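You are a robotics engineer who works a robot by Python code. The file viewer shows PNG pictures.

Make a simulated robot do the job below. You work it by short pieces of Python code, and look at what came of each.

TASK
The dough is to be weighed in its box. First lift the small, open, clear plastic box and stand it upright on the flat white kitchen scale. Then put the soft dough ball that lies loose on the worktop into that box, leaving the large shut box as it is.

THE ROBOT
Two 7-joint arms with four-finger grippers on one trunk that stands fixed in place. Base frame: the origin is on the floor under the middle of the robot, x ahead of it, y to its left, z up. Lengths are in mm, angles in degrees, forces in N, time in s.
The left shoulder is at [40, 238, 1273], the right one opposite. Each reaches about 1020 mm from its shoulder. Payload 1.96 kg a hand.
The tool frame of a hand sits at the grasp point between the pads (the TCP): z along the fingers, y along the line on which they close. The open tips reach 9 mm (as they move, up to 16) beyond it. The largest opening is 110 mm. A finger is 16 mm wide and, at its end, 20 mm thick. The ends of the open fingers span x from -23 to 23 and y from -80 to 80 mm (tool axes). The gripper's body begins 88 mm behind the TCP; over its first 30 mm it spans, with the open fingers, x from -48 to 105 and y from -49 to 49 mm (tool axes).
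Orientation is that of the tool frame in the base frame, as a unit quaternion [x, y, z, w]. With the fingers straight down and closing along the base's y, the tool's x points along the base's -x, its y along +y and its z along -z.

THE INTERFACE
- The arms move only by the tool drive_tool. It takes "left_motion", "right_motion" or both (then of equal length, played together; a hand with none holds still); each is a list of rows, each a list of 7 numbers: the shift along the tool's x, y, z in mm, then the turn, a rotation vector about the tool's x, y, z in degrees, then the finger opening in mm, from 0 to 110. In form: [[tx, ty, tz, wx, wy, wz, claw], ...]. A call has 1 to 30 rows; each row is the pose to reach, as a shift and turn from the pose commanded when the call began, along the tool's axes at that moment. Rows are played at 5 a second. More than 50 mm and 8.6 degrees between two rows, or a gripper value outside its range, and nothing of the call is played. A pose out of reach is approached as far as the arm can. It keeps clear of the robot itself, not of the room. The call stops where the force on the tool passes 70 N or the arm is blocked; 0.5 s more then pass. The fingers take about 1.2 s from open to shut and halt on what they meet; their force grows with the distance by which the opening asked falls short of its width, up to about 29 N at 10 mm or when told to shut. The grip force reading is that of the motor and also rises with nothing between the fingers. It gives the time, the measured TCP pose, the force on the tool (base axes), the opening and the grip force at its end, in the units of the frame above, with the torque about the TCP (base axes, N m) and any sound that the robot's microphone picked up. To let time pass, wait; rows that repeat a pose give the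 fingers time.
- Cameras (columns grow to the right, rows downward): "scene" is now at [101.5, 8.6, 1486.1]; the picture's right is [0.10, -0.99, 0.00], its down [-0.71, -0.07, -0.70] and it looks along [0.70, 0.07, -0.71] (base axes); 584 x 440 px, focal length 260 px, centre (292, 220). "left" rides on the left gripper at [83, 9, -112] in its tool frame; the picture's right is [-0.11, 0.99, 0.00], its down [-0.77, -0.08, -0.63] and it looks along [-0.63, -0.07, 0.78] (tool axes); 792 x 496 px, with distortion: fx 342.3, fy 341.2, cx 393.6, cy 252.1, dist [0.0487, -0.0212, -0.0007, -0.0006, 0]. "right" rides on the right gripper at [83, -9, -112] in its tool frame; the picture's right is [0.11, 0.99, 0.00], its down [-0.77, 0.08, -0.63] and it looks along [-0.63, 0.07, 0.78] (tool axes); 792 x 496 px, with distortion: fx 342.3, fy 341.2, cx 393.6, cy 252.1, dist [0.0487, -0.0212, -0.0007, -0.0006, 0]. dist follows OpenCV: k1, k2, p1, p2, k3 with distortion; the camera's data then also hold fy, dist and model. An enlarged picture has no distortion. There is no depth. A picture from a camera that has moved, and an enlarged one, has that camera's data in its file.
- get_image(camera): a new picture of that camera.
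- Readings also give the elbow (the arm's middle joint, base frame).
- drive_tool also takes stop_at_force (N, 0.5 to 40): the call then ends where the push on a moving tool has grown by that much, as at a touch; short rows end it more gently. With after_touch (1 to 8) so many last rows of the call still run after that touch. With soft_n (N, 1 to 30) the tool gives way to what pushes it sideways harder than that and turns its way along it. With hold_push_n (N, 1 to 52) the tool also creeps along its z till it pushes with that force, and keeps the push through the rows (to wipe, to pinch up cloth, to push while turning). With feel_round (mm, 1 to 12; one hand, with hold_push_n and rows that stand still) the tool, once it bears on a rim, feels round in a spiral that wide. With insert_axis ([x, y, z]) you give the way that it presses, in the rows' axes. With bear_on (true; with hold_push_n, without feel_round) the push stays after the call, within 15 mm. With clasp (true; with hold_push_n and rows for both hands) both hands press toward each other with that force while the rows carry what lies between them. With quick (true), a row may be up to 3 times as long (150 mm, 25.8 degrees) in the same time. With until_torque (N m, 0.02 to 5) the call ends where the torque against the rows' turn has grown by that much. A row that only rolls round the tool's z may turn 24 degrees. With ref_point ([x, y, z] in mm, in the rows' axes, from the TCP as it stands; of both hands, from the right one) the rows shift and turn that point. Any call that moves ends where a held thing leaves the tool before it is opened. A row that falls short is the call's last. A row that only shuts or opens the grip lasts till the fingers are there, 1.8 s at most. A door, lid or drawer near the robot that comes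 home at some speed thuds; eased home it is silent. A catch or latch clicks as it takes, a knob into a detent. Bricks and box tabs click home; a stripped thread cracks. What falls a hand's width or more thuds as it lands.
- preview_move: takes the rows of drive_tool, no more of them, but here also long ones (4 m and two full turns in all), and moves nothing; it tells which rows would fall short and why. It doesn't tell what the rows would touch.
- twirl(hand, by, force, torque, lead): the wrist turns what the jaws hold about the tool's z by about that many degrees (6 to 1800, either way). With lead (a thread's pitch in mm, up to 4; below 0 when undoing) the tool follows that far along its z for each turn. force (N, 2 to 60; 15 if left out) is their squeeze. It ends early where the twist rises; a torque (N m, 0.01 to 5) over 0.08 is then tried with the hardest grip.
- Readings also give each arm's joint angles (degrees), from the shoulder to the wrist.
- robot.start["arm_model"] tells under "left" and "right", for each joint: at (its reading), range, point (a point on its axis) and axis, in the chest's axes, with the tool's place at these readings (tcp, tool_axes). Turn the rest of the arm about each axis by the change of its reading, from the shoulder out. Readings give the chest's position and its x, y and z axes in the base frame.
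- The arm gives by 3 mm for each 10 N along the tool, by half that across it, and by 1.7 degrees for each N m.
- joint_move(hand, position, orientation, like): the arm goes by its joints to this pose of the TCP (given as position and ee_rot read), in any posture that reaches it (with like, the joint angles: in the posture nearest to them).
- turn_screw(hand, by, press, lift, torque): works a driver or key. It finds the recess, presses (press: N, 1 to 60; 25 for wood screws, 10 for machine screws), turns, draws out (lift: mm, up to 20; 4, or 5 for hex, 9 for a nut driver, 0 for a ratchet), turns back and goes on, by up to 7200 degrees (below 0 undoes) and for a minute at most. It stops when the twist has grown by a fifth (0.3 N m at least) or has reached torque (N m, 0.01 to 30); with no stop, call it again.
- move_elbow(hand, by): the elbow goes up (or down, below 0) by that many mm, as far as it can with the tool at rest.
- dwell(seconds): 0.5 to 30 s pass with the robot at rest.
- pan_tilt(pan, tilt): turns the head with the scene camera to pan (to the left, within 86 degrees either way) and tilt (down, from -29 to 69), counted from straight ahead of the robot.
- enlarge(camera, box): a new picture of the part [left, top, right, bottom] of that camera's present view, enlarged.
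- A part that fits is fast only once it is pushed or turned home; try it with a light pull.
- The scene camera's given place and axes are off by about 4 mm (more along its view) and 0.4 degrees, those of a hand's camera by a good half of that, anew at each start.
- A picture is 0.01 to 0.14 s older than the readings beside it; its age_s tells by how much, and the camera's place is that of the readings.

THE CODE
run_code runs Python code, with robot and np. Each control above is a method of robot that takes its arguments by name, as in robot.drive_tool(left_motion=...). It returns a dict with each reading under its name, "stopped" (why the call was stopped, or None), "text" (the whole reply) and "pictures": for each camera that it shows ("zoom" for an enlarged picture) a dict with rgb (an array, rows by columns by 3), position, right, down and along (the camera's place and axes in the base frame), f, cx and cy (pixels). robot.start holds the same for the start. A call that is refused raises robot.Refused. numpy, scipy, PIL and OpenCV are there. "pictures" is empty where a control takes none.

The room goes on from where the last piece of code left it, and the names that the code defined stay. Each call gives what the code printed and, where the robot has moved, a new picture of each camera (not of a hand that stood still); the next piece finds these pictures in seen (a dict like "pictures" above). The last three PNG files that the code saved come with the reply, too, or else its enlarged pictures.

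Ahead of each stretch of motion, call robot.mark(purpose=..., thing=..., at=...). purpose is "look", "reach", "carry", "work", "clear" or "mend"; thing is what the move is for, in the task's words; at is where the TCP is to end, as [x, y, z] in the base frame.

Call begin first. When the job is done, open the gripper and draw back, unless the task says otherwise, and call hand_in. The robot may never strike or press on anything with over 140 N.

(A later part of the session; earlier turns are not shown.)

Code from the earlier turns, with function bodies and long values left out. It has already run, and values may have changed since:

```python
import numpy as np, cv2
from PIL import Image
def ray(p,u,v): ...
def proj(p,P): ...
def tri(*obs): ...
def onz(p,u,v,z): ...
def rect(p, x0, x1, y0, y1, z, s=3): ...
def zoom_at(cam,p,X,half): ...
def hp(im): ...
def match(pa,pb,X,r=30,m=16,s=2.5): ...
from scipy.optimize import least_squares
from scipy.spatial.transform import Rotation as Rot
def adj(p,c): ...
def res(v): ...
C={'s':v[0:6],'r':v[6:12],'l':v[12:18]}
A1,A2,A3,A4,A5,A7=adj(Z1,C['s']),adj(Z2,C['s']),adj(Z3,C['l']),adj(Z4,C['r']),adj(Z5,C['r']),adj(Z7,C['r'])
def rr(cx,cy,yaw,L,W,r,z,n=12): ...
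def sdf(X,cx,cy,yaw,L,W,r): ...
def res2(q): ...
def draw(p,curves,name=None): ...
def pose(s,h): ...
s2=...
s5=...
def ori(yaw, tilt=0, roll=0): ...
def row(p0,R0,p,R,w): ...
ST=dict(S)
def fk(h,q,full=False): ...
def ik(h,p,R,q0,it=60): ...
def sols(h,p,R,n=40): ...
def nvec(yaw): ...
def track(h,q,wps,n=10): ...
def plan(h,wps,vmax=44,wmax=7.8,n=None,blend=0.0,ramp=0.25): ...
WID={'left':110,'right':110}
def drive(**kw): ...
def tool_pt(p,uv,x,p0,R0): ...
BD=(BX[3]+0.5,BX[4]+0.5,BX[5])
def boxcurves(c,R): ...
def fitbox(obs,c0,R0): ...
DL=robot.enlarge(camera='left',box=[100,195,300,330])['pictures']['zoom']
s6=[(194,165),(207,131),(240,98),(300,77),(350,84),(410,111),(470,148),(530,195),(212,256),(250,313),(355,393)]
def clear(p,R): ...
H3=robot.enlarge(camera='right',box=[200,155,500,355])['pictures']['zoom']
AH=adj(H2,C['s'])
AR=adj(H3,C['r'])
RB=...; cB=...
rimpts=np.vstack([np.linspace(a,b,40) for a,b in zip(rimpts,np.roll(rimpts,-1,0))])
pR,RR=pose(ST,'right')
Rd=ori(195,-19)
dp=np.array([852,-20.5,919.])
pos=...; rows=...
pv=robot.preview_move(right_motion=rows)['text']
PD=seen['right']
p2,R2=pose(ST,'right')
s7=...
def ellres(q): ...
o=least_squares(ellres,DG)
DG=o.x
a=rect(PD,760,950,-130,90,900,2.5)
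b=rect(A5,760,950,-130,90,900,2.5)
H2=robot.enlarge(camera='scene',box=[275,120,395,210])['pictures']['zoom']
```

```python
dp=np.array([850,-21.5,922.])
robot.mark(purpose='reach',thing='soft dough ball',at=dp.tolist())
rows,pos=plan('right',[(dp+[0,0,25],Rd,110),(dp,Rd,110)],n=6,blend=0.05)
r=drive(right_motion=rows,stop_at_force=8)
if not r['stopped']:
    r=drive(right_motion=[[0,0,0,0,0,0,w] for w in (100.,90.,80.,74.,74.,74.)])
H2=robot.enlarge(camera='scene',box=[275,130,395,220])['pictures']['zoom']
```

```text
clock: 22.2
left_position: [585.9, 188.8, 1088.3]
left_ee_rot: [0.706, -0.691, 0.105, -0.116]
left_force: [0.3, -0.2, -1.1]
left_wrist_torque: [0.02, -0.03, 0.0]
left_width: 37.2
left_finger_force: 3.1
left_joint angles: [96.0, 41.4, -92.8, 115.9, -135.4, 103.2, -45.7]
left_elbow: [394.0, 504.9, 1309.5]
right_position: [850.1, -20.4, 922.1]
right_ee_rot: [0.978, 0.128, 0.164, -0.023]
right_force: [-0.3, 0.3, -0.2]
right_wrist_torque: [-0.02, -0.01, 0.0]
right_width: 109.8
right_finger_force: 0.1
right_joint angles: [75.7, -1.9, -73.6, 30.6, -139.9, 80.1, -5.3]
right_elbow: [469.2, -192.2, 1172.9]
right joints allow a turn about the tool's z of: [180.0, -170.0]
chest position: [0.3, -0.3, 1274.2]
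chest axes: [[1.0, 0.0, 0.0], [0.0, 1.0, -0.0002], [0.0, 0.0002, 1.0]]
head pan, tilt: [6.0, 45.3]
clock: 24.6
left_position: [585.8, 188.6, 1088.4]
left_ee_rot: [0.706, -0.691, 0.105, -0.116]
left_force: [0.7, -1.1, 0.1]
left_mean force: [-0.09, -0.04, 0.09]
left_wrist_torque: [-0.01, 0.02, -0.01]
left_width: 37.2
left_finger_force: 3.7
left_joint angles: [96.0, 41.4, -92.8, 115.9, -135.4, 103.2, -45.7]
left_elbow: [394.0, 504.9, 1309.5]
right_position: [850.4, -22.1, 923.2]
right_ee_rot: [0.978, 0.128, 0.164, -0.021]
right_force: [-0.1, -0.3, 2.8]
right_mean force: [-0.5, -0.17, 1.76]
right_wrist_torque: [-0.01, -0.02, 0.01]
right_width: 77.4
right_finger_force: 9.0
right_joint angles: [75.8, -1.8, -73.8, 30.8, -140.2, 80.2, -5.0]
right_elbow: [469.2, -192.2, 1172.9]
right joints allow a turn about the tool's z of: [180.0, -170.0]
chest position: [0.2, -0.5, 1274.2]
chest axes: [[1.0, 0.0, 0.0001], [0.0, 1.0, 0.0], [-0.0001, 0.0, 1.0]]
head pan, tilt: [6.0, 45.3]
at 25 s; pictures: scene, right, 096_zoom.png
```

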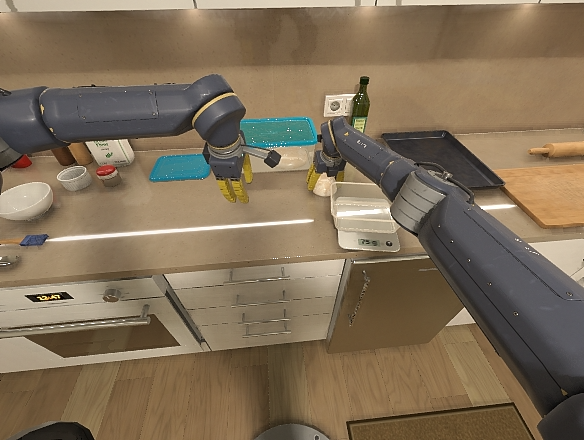

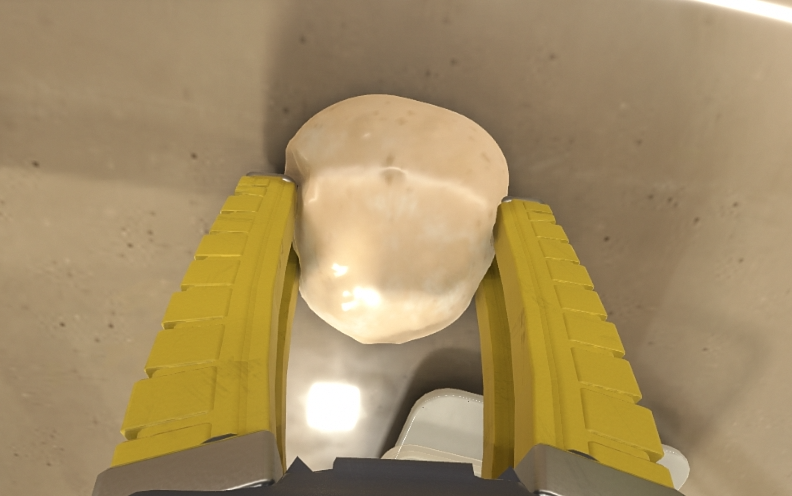

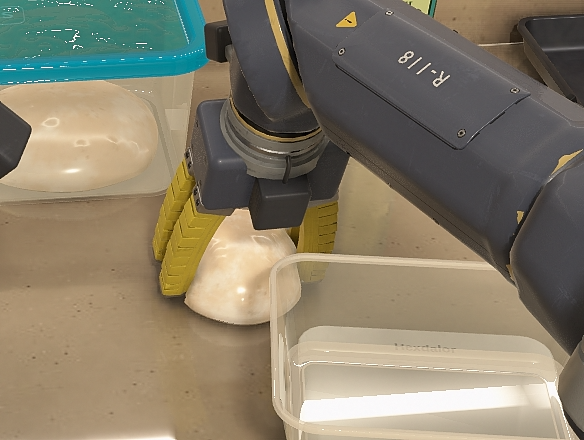

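```python
robot.mark(purpose='carry',thing='soft dough ball',at=[693,-146,948])
p2,R2=pose(ST,'right');WID['right']=60
rows,pos=plan('right',[(p2+[0,0,35],Rd,60)],n=4)
r=drive(right_motion=[[0,0,0,0,0,0,60.]]+rows)
H2=robot.enlarge(camera='scene',box=[275,125,395,215])['pictures']['zoom']
```

```text
clock: 26.7
left_position: [586.0, 188.6, 1088.3]
left_ee_rot: [0.706, -0.691, 0.105, -0.116]
left_force: [-0.2, 0.2, -0.2]
left_wrist_torque: [-0.01, 0.03, -0.01]
left_width: 37.2
left_finger_force: 3.5
left_joint angles: [95.9, 41.4, -92.8, 115.9, -135.4, 103.2, -45.7]
left_elbow: [394.0, 504.9, 1309.5]
right_position: [849.5, -22.8, 956.4]
right_ee_rot: [0.978, 0.129, 0.163, -0.02]
right_force: [0.2, 0.7, -2.2]
right_wrist_torque: [0.02, 0.04, -0.03]
right_width: 63.4
right_finger_force: 7.6
right_joint angles: [78.2, -0.3, -74.9, 34.6, -139.8, 84.0, -4.5]
right_elbow: [473.7, -203.5, 1190.9]
right joints allow a turn about the tool's z of: [180.0, -170.0]
chest position: [0.4, -0.6, 1274.2]
chest axes: [[1.0, 0.0, 0.0], [0.0, 1.0, 0.0], [0.0, 0.0, 1.0]]
head pan, tilt: [6.0, 45.3]
at 27 s; pictures: scene, right, 099_zoom.png
```

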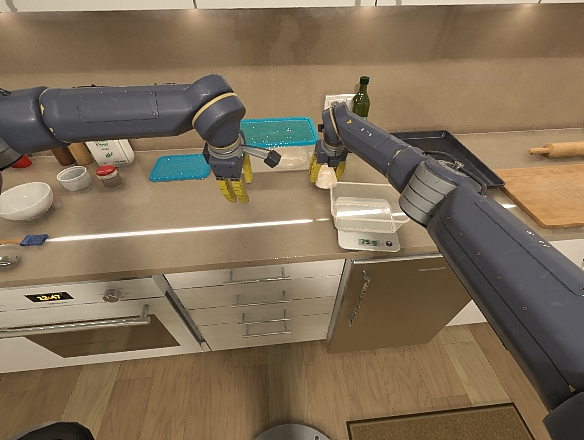

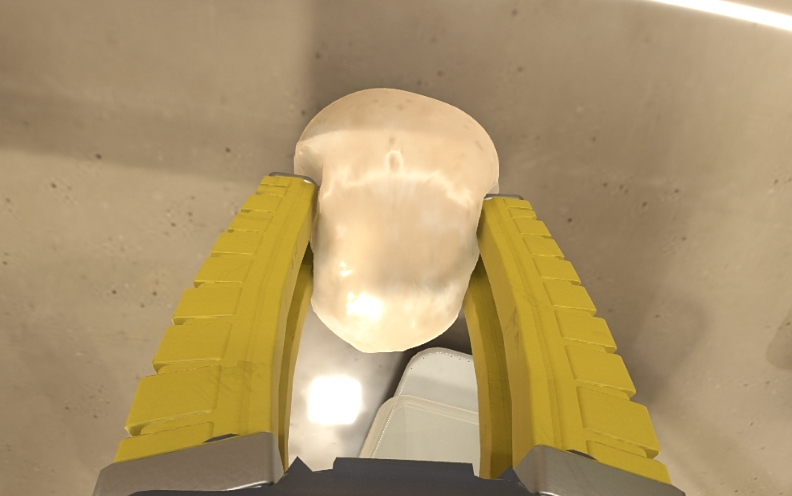

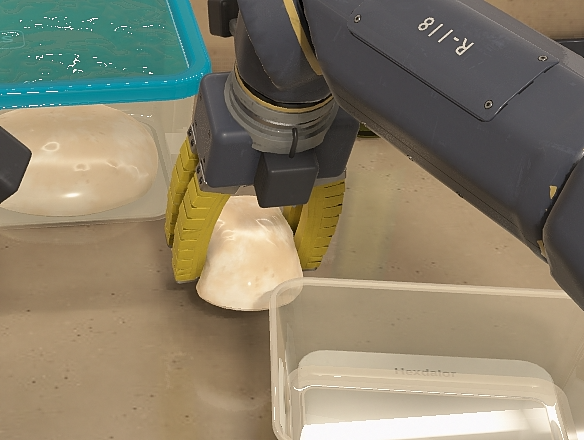

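```python
PD=seen['right'];p2,R2=pose(ST,'right')
far=onz(PD,390,89,934);near=onz(PD,378,352,945);print(far,near,onz(adj(H2,C['s']),250,310,929),p2)
Re=ori(181.5,-15)
tgt=np.array([694,-146,1000.])
rows,pos=plan('right',[(p2+[0,0,92],Rd,54),([tgt[0],tgt[1],1050],Re,54),(tgt,Re,54)],vmax=36,blend=0.04)
print(pos)
pv=robot.preview_move(right_motion=rows)['text'];print(pv)
if 'every row' in pv and abs((far[0]+near[0])/2-p2[0])<8:
    r=drive(right_motion=rows)
    H2=robot.enlarge(camera='scene',box=[305,155,435,255])['pictures']['zoom']
```

```text
[904.02  -2.94 934.  ] [788.62 -39.3  945.  ] [809.69 -29.44 929.  ] [849.5 -22.8 956.4]
[[ 849.5   -22.8   961.84]
 [ 849.5   -22.8   978.02]
 [ 849.5   -22.8  1004.95]
 [ 847.84  -24.11 1037.45]
 [ 828.96  -39.07 1048.47]
 [ 801.71  -60.66 1048.89]
 [ 774.35  -82.34 1049.17]
 [ 746.99 -104.02 1049.45]
 [ 719.65 -125.68 1049.7 ]
 [ 697.56 -143.18 1043.55]
 [ 694.07 -145.95 1021.26]
 [ 694.   -146.   1005.3 ]
 [ 694.   -146.   1000.  ]]
every row is in reach
clock: 29.7
left_position: [586.0, 188.6, 1088.3]
left_ee_rot: [0.706, -0.691, 0.105, -0.116]
left_force: [-0.1, 0.5, -0.2]
left_wrist_torque: [0.03, 0.0, 0.04]
left_width: 37.2
left_finger_force: 3.4
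left_joint angles: [96.0, 41.4, -92.8, 115.9, -135.4, 103.2, -45.7]
left_elbow: [394.0, 504.9, 1309.5]
right_position: [695.0, -145.1, 1001.2]
right_ee_rot: [0.991, 0.015, 0.132, -0.005]
right_force: [0.5, -0.1, -3.0]
right_wrist_torque: [0.02, 0.03, -0.03]
right_width: 56.3
right_finger_force: 6.8
right_joint angles: [78.7, 29.6, -79.9, 90.4, -145.2, 104.1, 25.1]
right_elbow: [433.0, -427.7, 1200.1]
right joints allow a turn about the tool's z of: [160.0, -220.0]
chest position: [0.4, -0.5, 1274.2]
chest axes: [[1.0, 0.0, -0.0001], [0.0, 1.0, 0.0], [0.0001, 0.0, 1.0]]
head pan, tilt: [6.0, 45.3]
at 30 s; pictures: scene, right, 103_zoom.png
```

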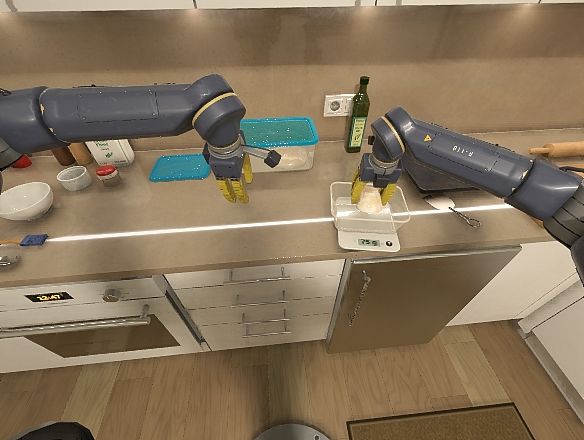

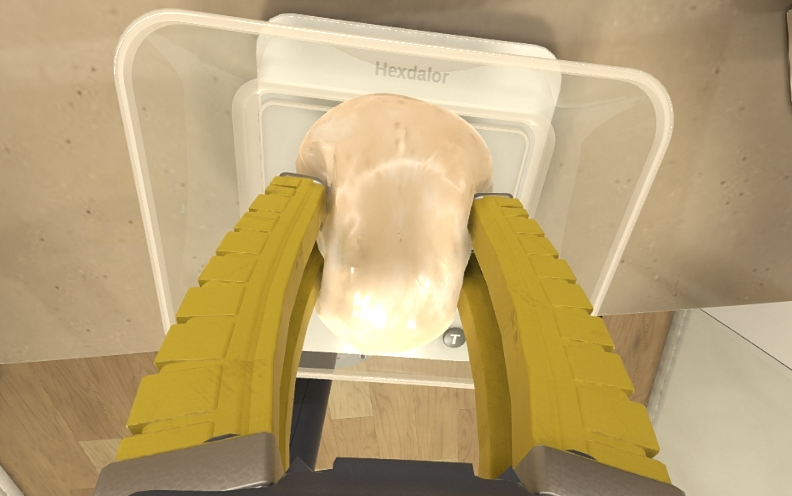

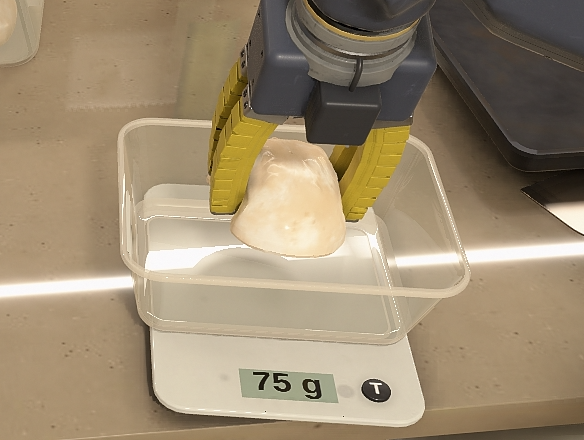

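```python
tgt=np.array([696,-146,952.])
robot.mark(purpose='carry',thing='soft dough ball',at=tgt.tolist())
rows,pos=plan('right',[(tgt,Re,54)],n=6)
r=drive(right_motion=rows)
H2=robot.enlarge(camera='scene',box=[305,165,435,265])['pictures']['zoom']
if r['right_force'][2]>-1.9 and not r['stopped']:
    robot.mark(purpose='clear',thing='soft dough ball',at=[560,-260,1130])
    r=drive(right_motion=[[0,0,0,0,0,0,104.]])
    H2=robot.enlarge(camera='scene',box=[305,165,435,265])['pictures']['zoom']
```

```text
clock: 31.2
left_position: [585.9, 188.6, 1088.4]
left_ee_rot: [0.706, -0.691, 0.105, -0.116]
left_force: [0.0, 0.1, 0.3]
left_wrist_torque: [0.02, -0.01, 0.01]
left_width: 37.2
left_finger_force: 3.0
left_joint angles: [96.0, 41.4, -92.8, 115.9, -135.4, 103.2, -45.7]
left_elbow: [394.0, 504.9, 1309.5]
right_position: [696.2, -146.5, 952.2]
right_ee_rot: [0.991, 0.011, 0.132, 0.001]
right_force: [-0.3, -0.5, 1.3]
right_wrist_torque: [-0.02, -0.05, -0.03]
right_width: 56.3
right_finger_force: 6.4
right_joint angles: [74.7, 28.9, -80.8, 89.0, -147.5, 100.5, 27.1]
right_elbow: [429.8, -425.4, 1174.5]
right joints allow a turn about the tool's z of: [160.0, -220.0]
chest position: [0.3, -0.5, 1274.2]
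chest axes: [[1.0, 0.0, 0.0], [0.0, 1.0, 0.0], [0.0, 0.0, 1.0]]
head pan, tilt: [6.0, 45.3]
clock: 32.4
left_position: [585.9, 188.6, 1088.4]
left_ee_rot: [0.706, -0.691, 0.105, -0.116]
left_force: [0.4, 0.7, 0.0]
left_mean force: [-0.11, 0.04, 0.11]
left_wrist_torque: [-0.01, 0.02, 0.03]
left_width: 37.2
left_finger_force: 3.3
left_joint angles: [96.0, 41.4, -92.8, 115.9, -135.4, 103.2, -45.7]
left_elbow: [394.0, 504.9, 1309.5]
right_position: [695.6, -147.2, 950.5]
right_ee_rot: [0.991, 0.01, 0.132, 0.002]
right_force: [0.0, 0.9, 0.2]
right_mean force: [-0.35, -0.35, 0.3]
right_wrist_torque: [-0.03, 0.01, 0.01]
right_width: 104.1
right_finger_force: 0.5
right_joint angles: [74.7, 28.8, -80.8, 88.6, -147.4, 100.5, 26.9]
right_elbow: [428.9, -421.9, 1172.7]
right joints allow a turn about the tool's z of: [160.0, -220.0]
chest position: [0.3, -0.5, 1274.2]
chest axes: [[1.0, 0.0, 0.0], [0.0, 1.0, 0.0], [0.0, 0.0, 1.0]]
head pan, tilt: [6.0, 45.3]
at 32 s; pictures: scene, right, 106_zoom.png, 108_zoom.png
```

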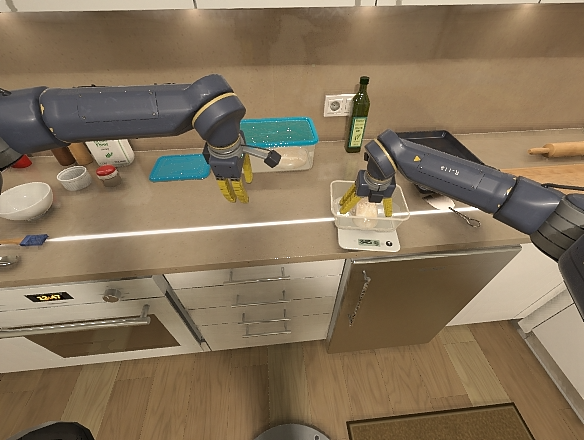

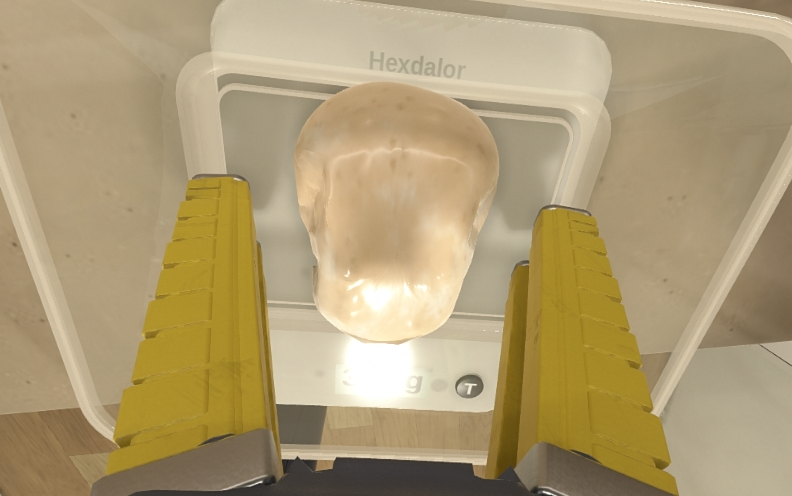

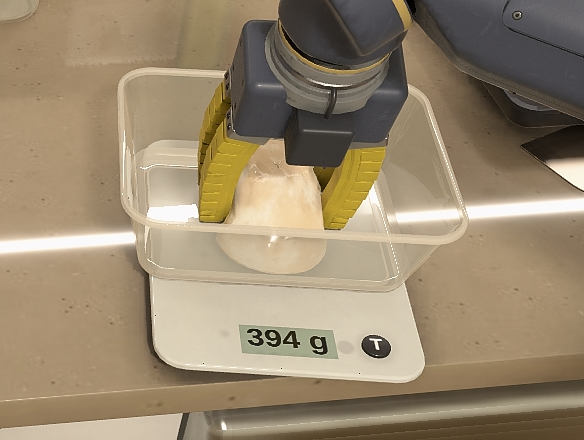

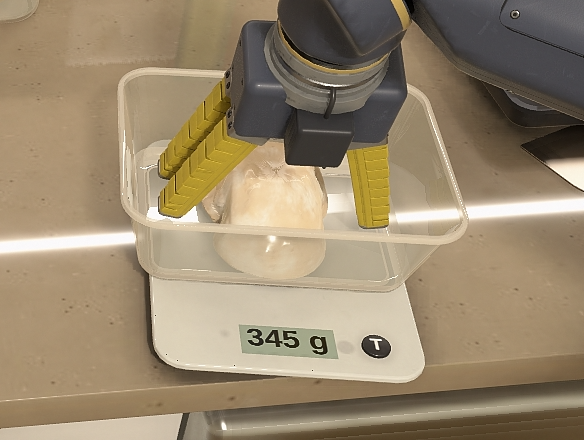

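```python
p2,R2=pose(ST,'right');end=np.array([620,-190,1130.])
robot.mark(purpose='clear',thing='soft dough ball',at=end.tolist())
rows,pos=plan('right',[(p2+[-5,0,85],Re,104),(end,Re,110)],blend=0.08)
lrows=[[0,0,0,0,0,0,float(w)] for w in np.linspace(45,110,len(rows))]
r=drive(right_motion=rows,left_motion=lrows)
H2=robot.enlarge(camera='scene',box=[305,165,435,265])['pictures']['zoom']
H3=robot.enlarge(camera='scene',box=[130,70,450,270])['pictures']['zoom']
```

```text
clock: 34.3
left_position: [586.0, 188.7, 1088.3]
left_ee_rot: [0.706, -0.691, 0.105, -0.116]
left_force: [0.9, 0.0, 0.3]
left_wrist_torque: [-0.04, 0.0, 0.02]
left_width: 110.1
left_finger_force: 0.1
left_joint angles: [95.9, 41.4, -92.7, 115.9, -135.3, 103.1, -45.7]
left_elbow: [394.0, 504.9, 1309.5]
right_position: [619.8, -192.0, 1130.5]
right_ee_rot: [0.992, 0.014, 0.128, -0.004]
right_force: [-0.1, 0.7, -0.1]
right_wrist_torque: [-0.02, 0.0, 0.0]
right_width: 109.5
right_finger_force: 0.1
right_joint angles: [90.7, 39.3, -79.0, 106.5, -138.2, 115.9, 25.5]
right_elbow: [400.5, -493.7, 1284.1]
left joints allow a turn about the tool's z of: [140.0, -240.0]
right joints allow a turn about the tool's z of: [160.0, -210.0]
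chest position: [0.3, -0.5, 1274.2]
chest axes: [[1.0, 0.0, 0.0], [0.0, 1.0, 0.0], [0.0, 0.0, 1.0]]
head pan, tilt: [6.0, 45.3]
at 34 s; pictures: scene, right, left, 111_zoom.png, 112_zoom.png
```

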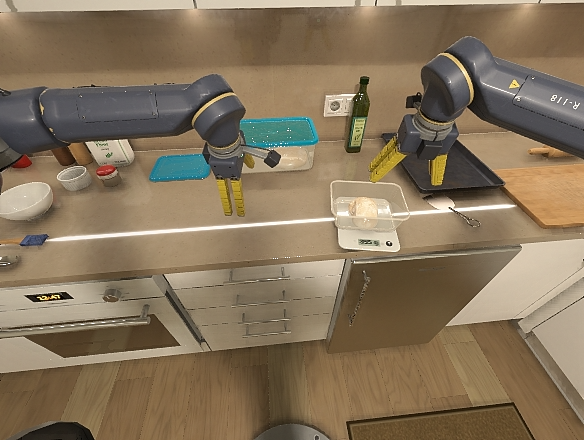

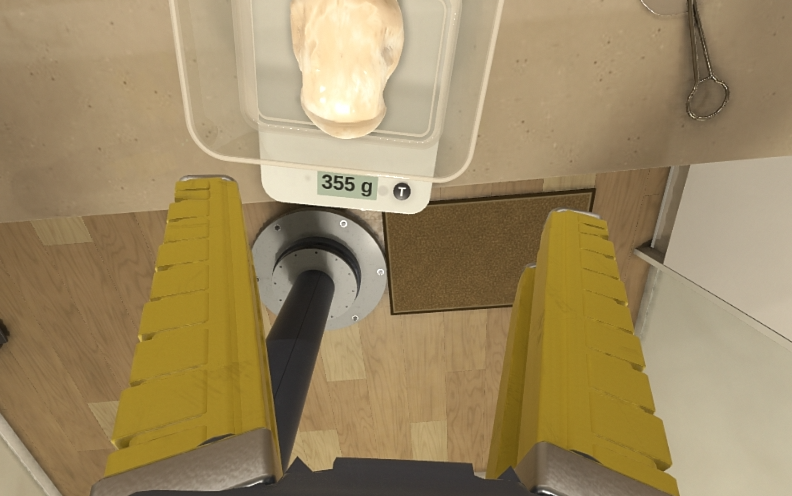

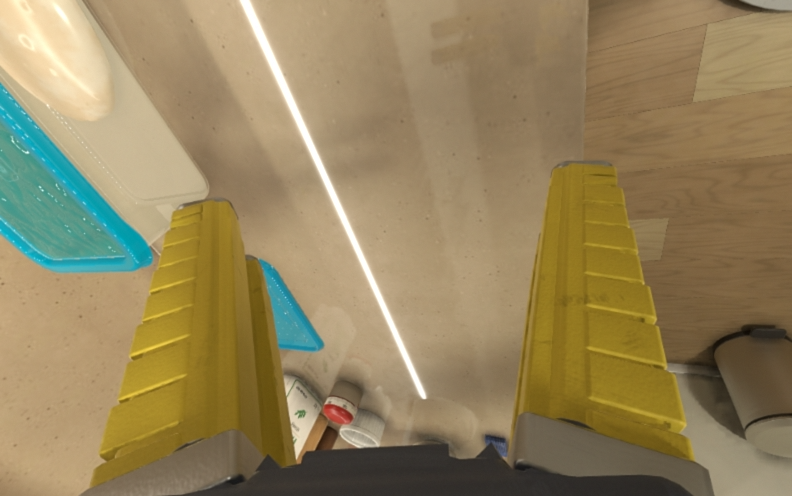

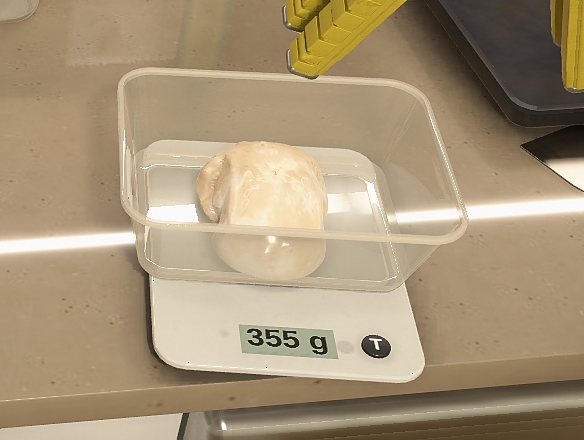

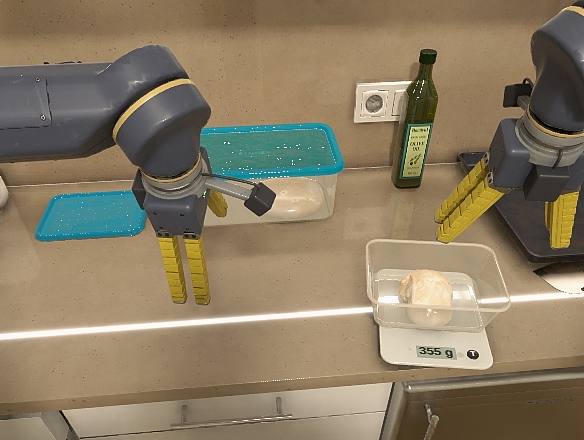

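Request:
hand_in()

```text
Handed in.
```

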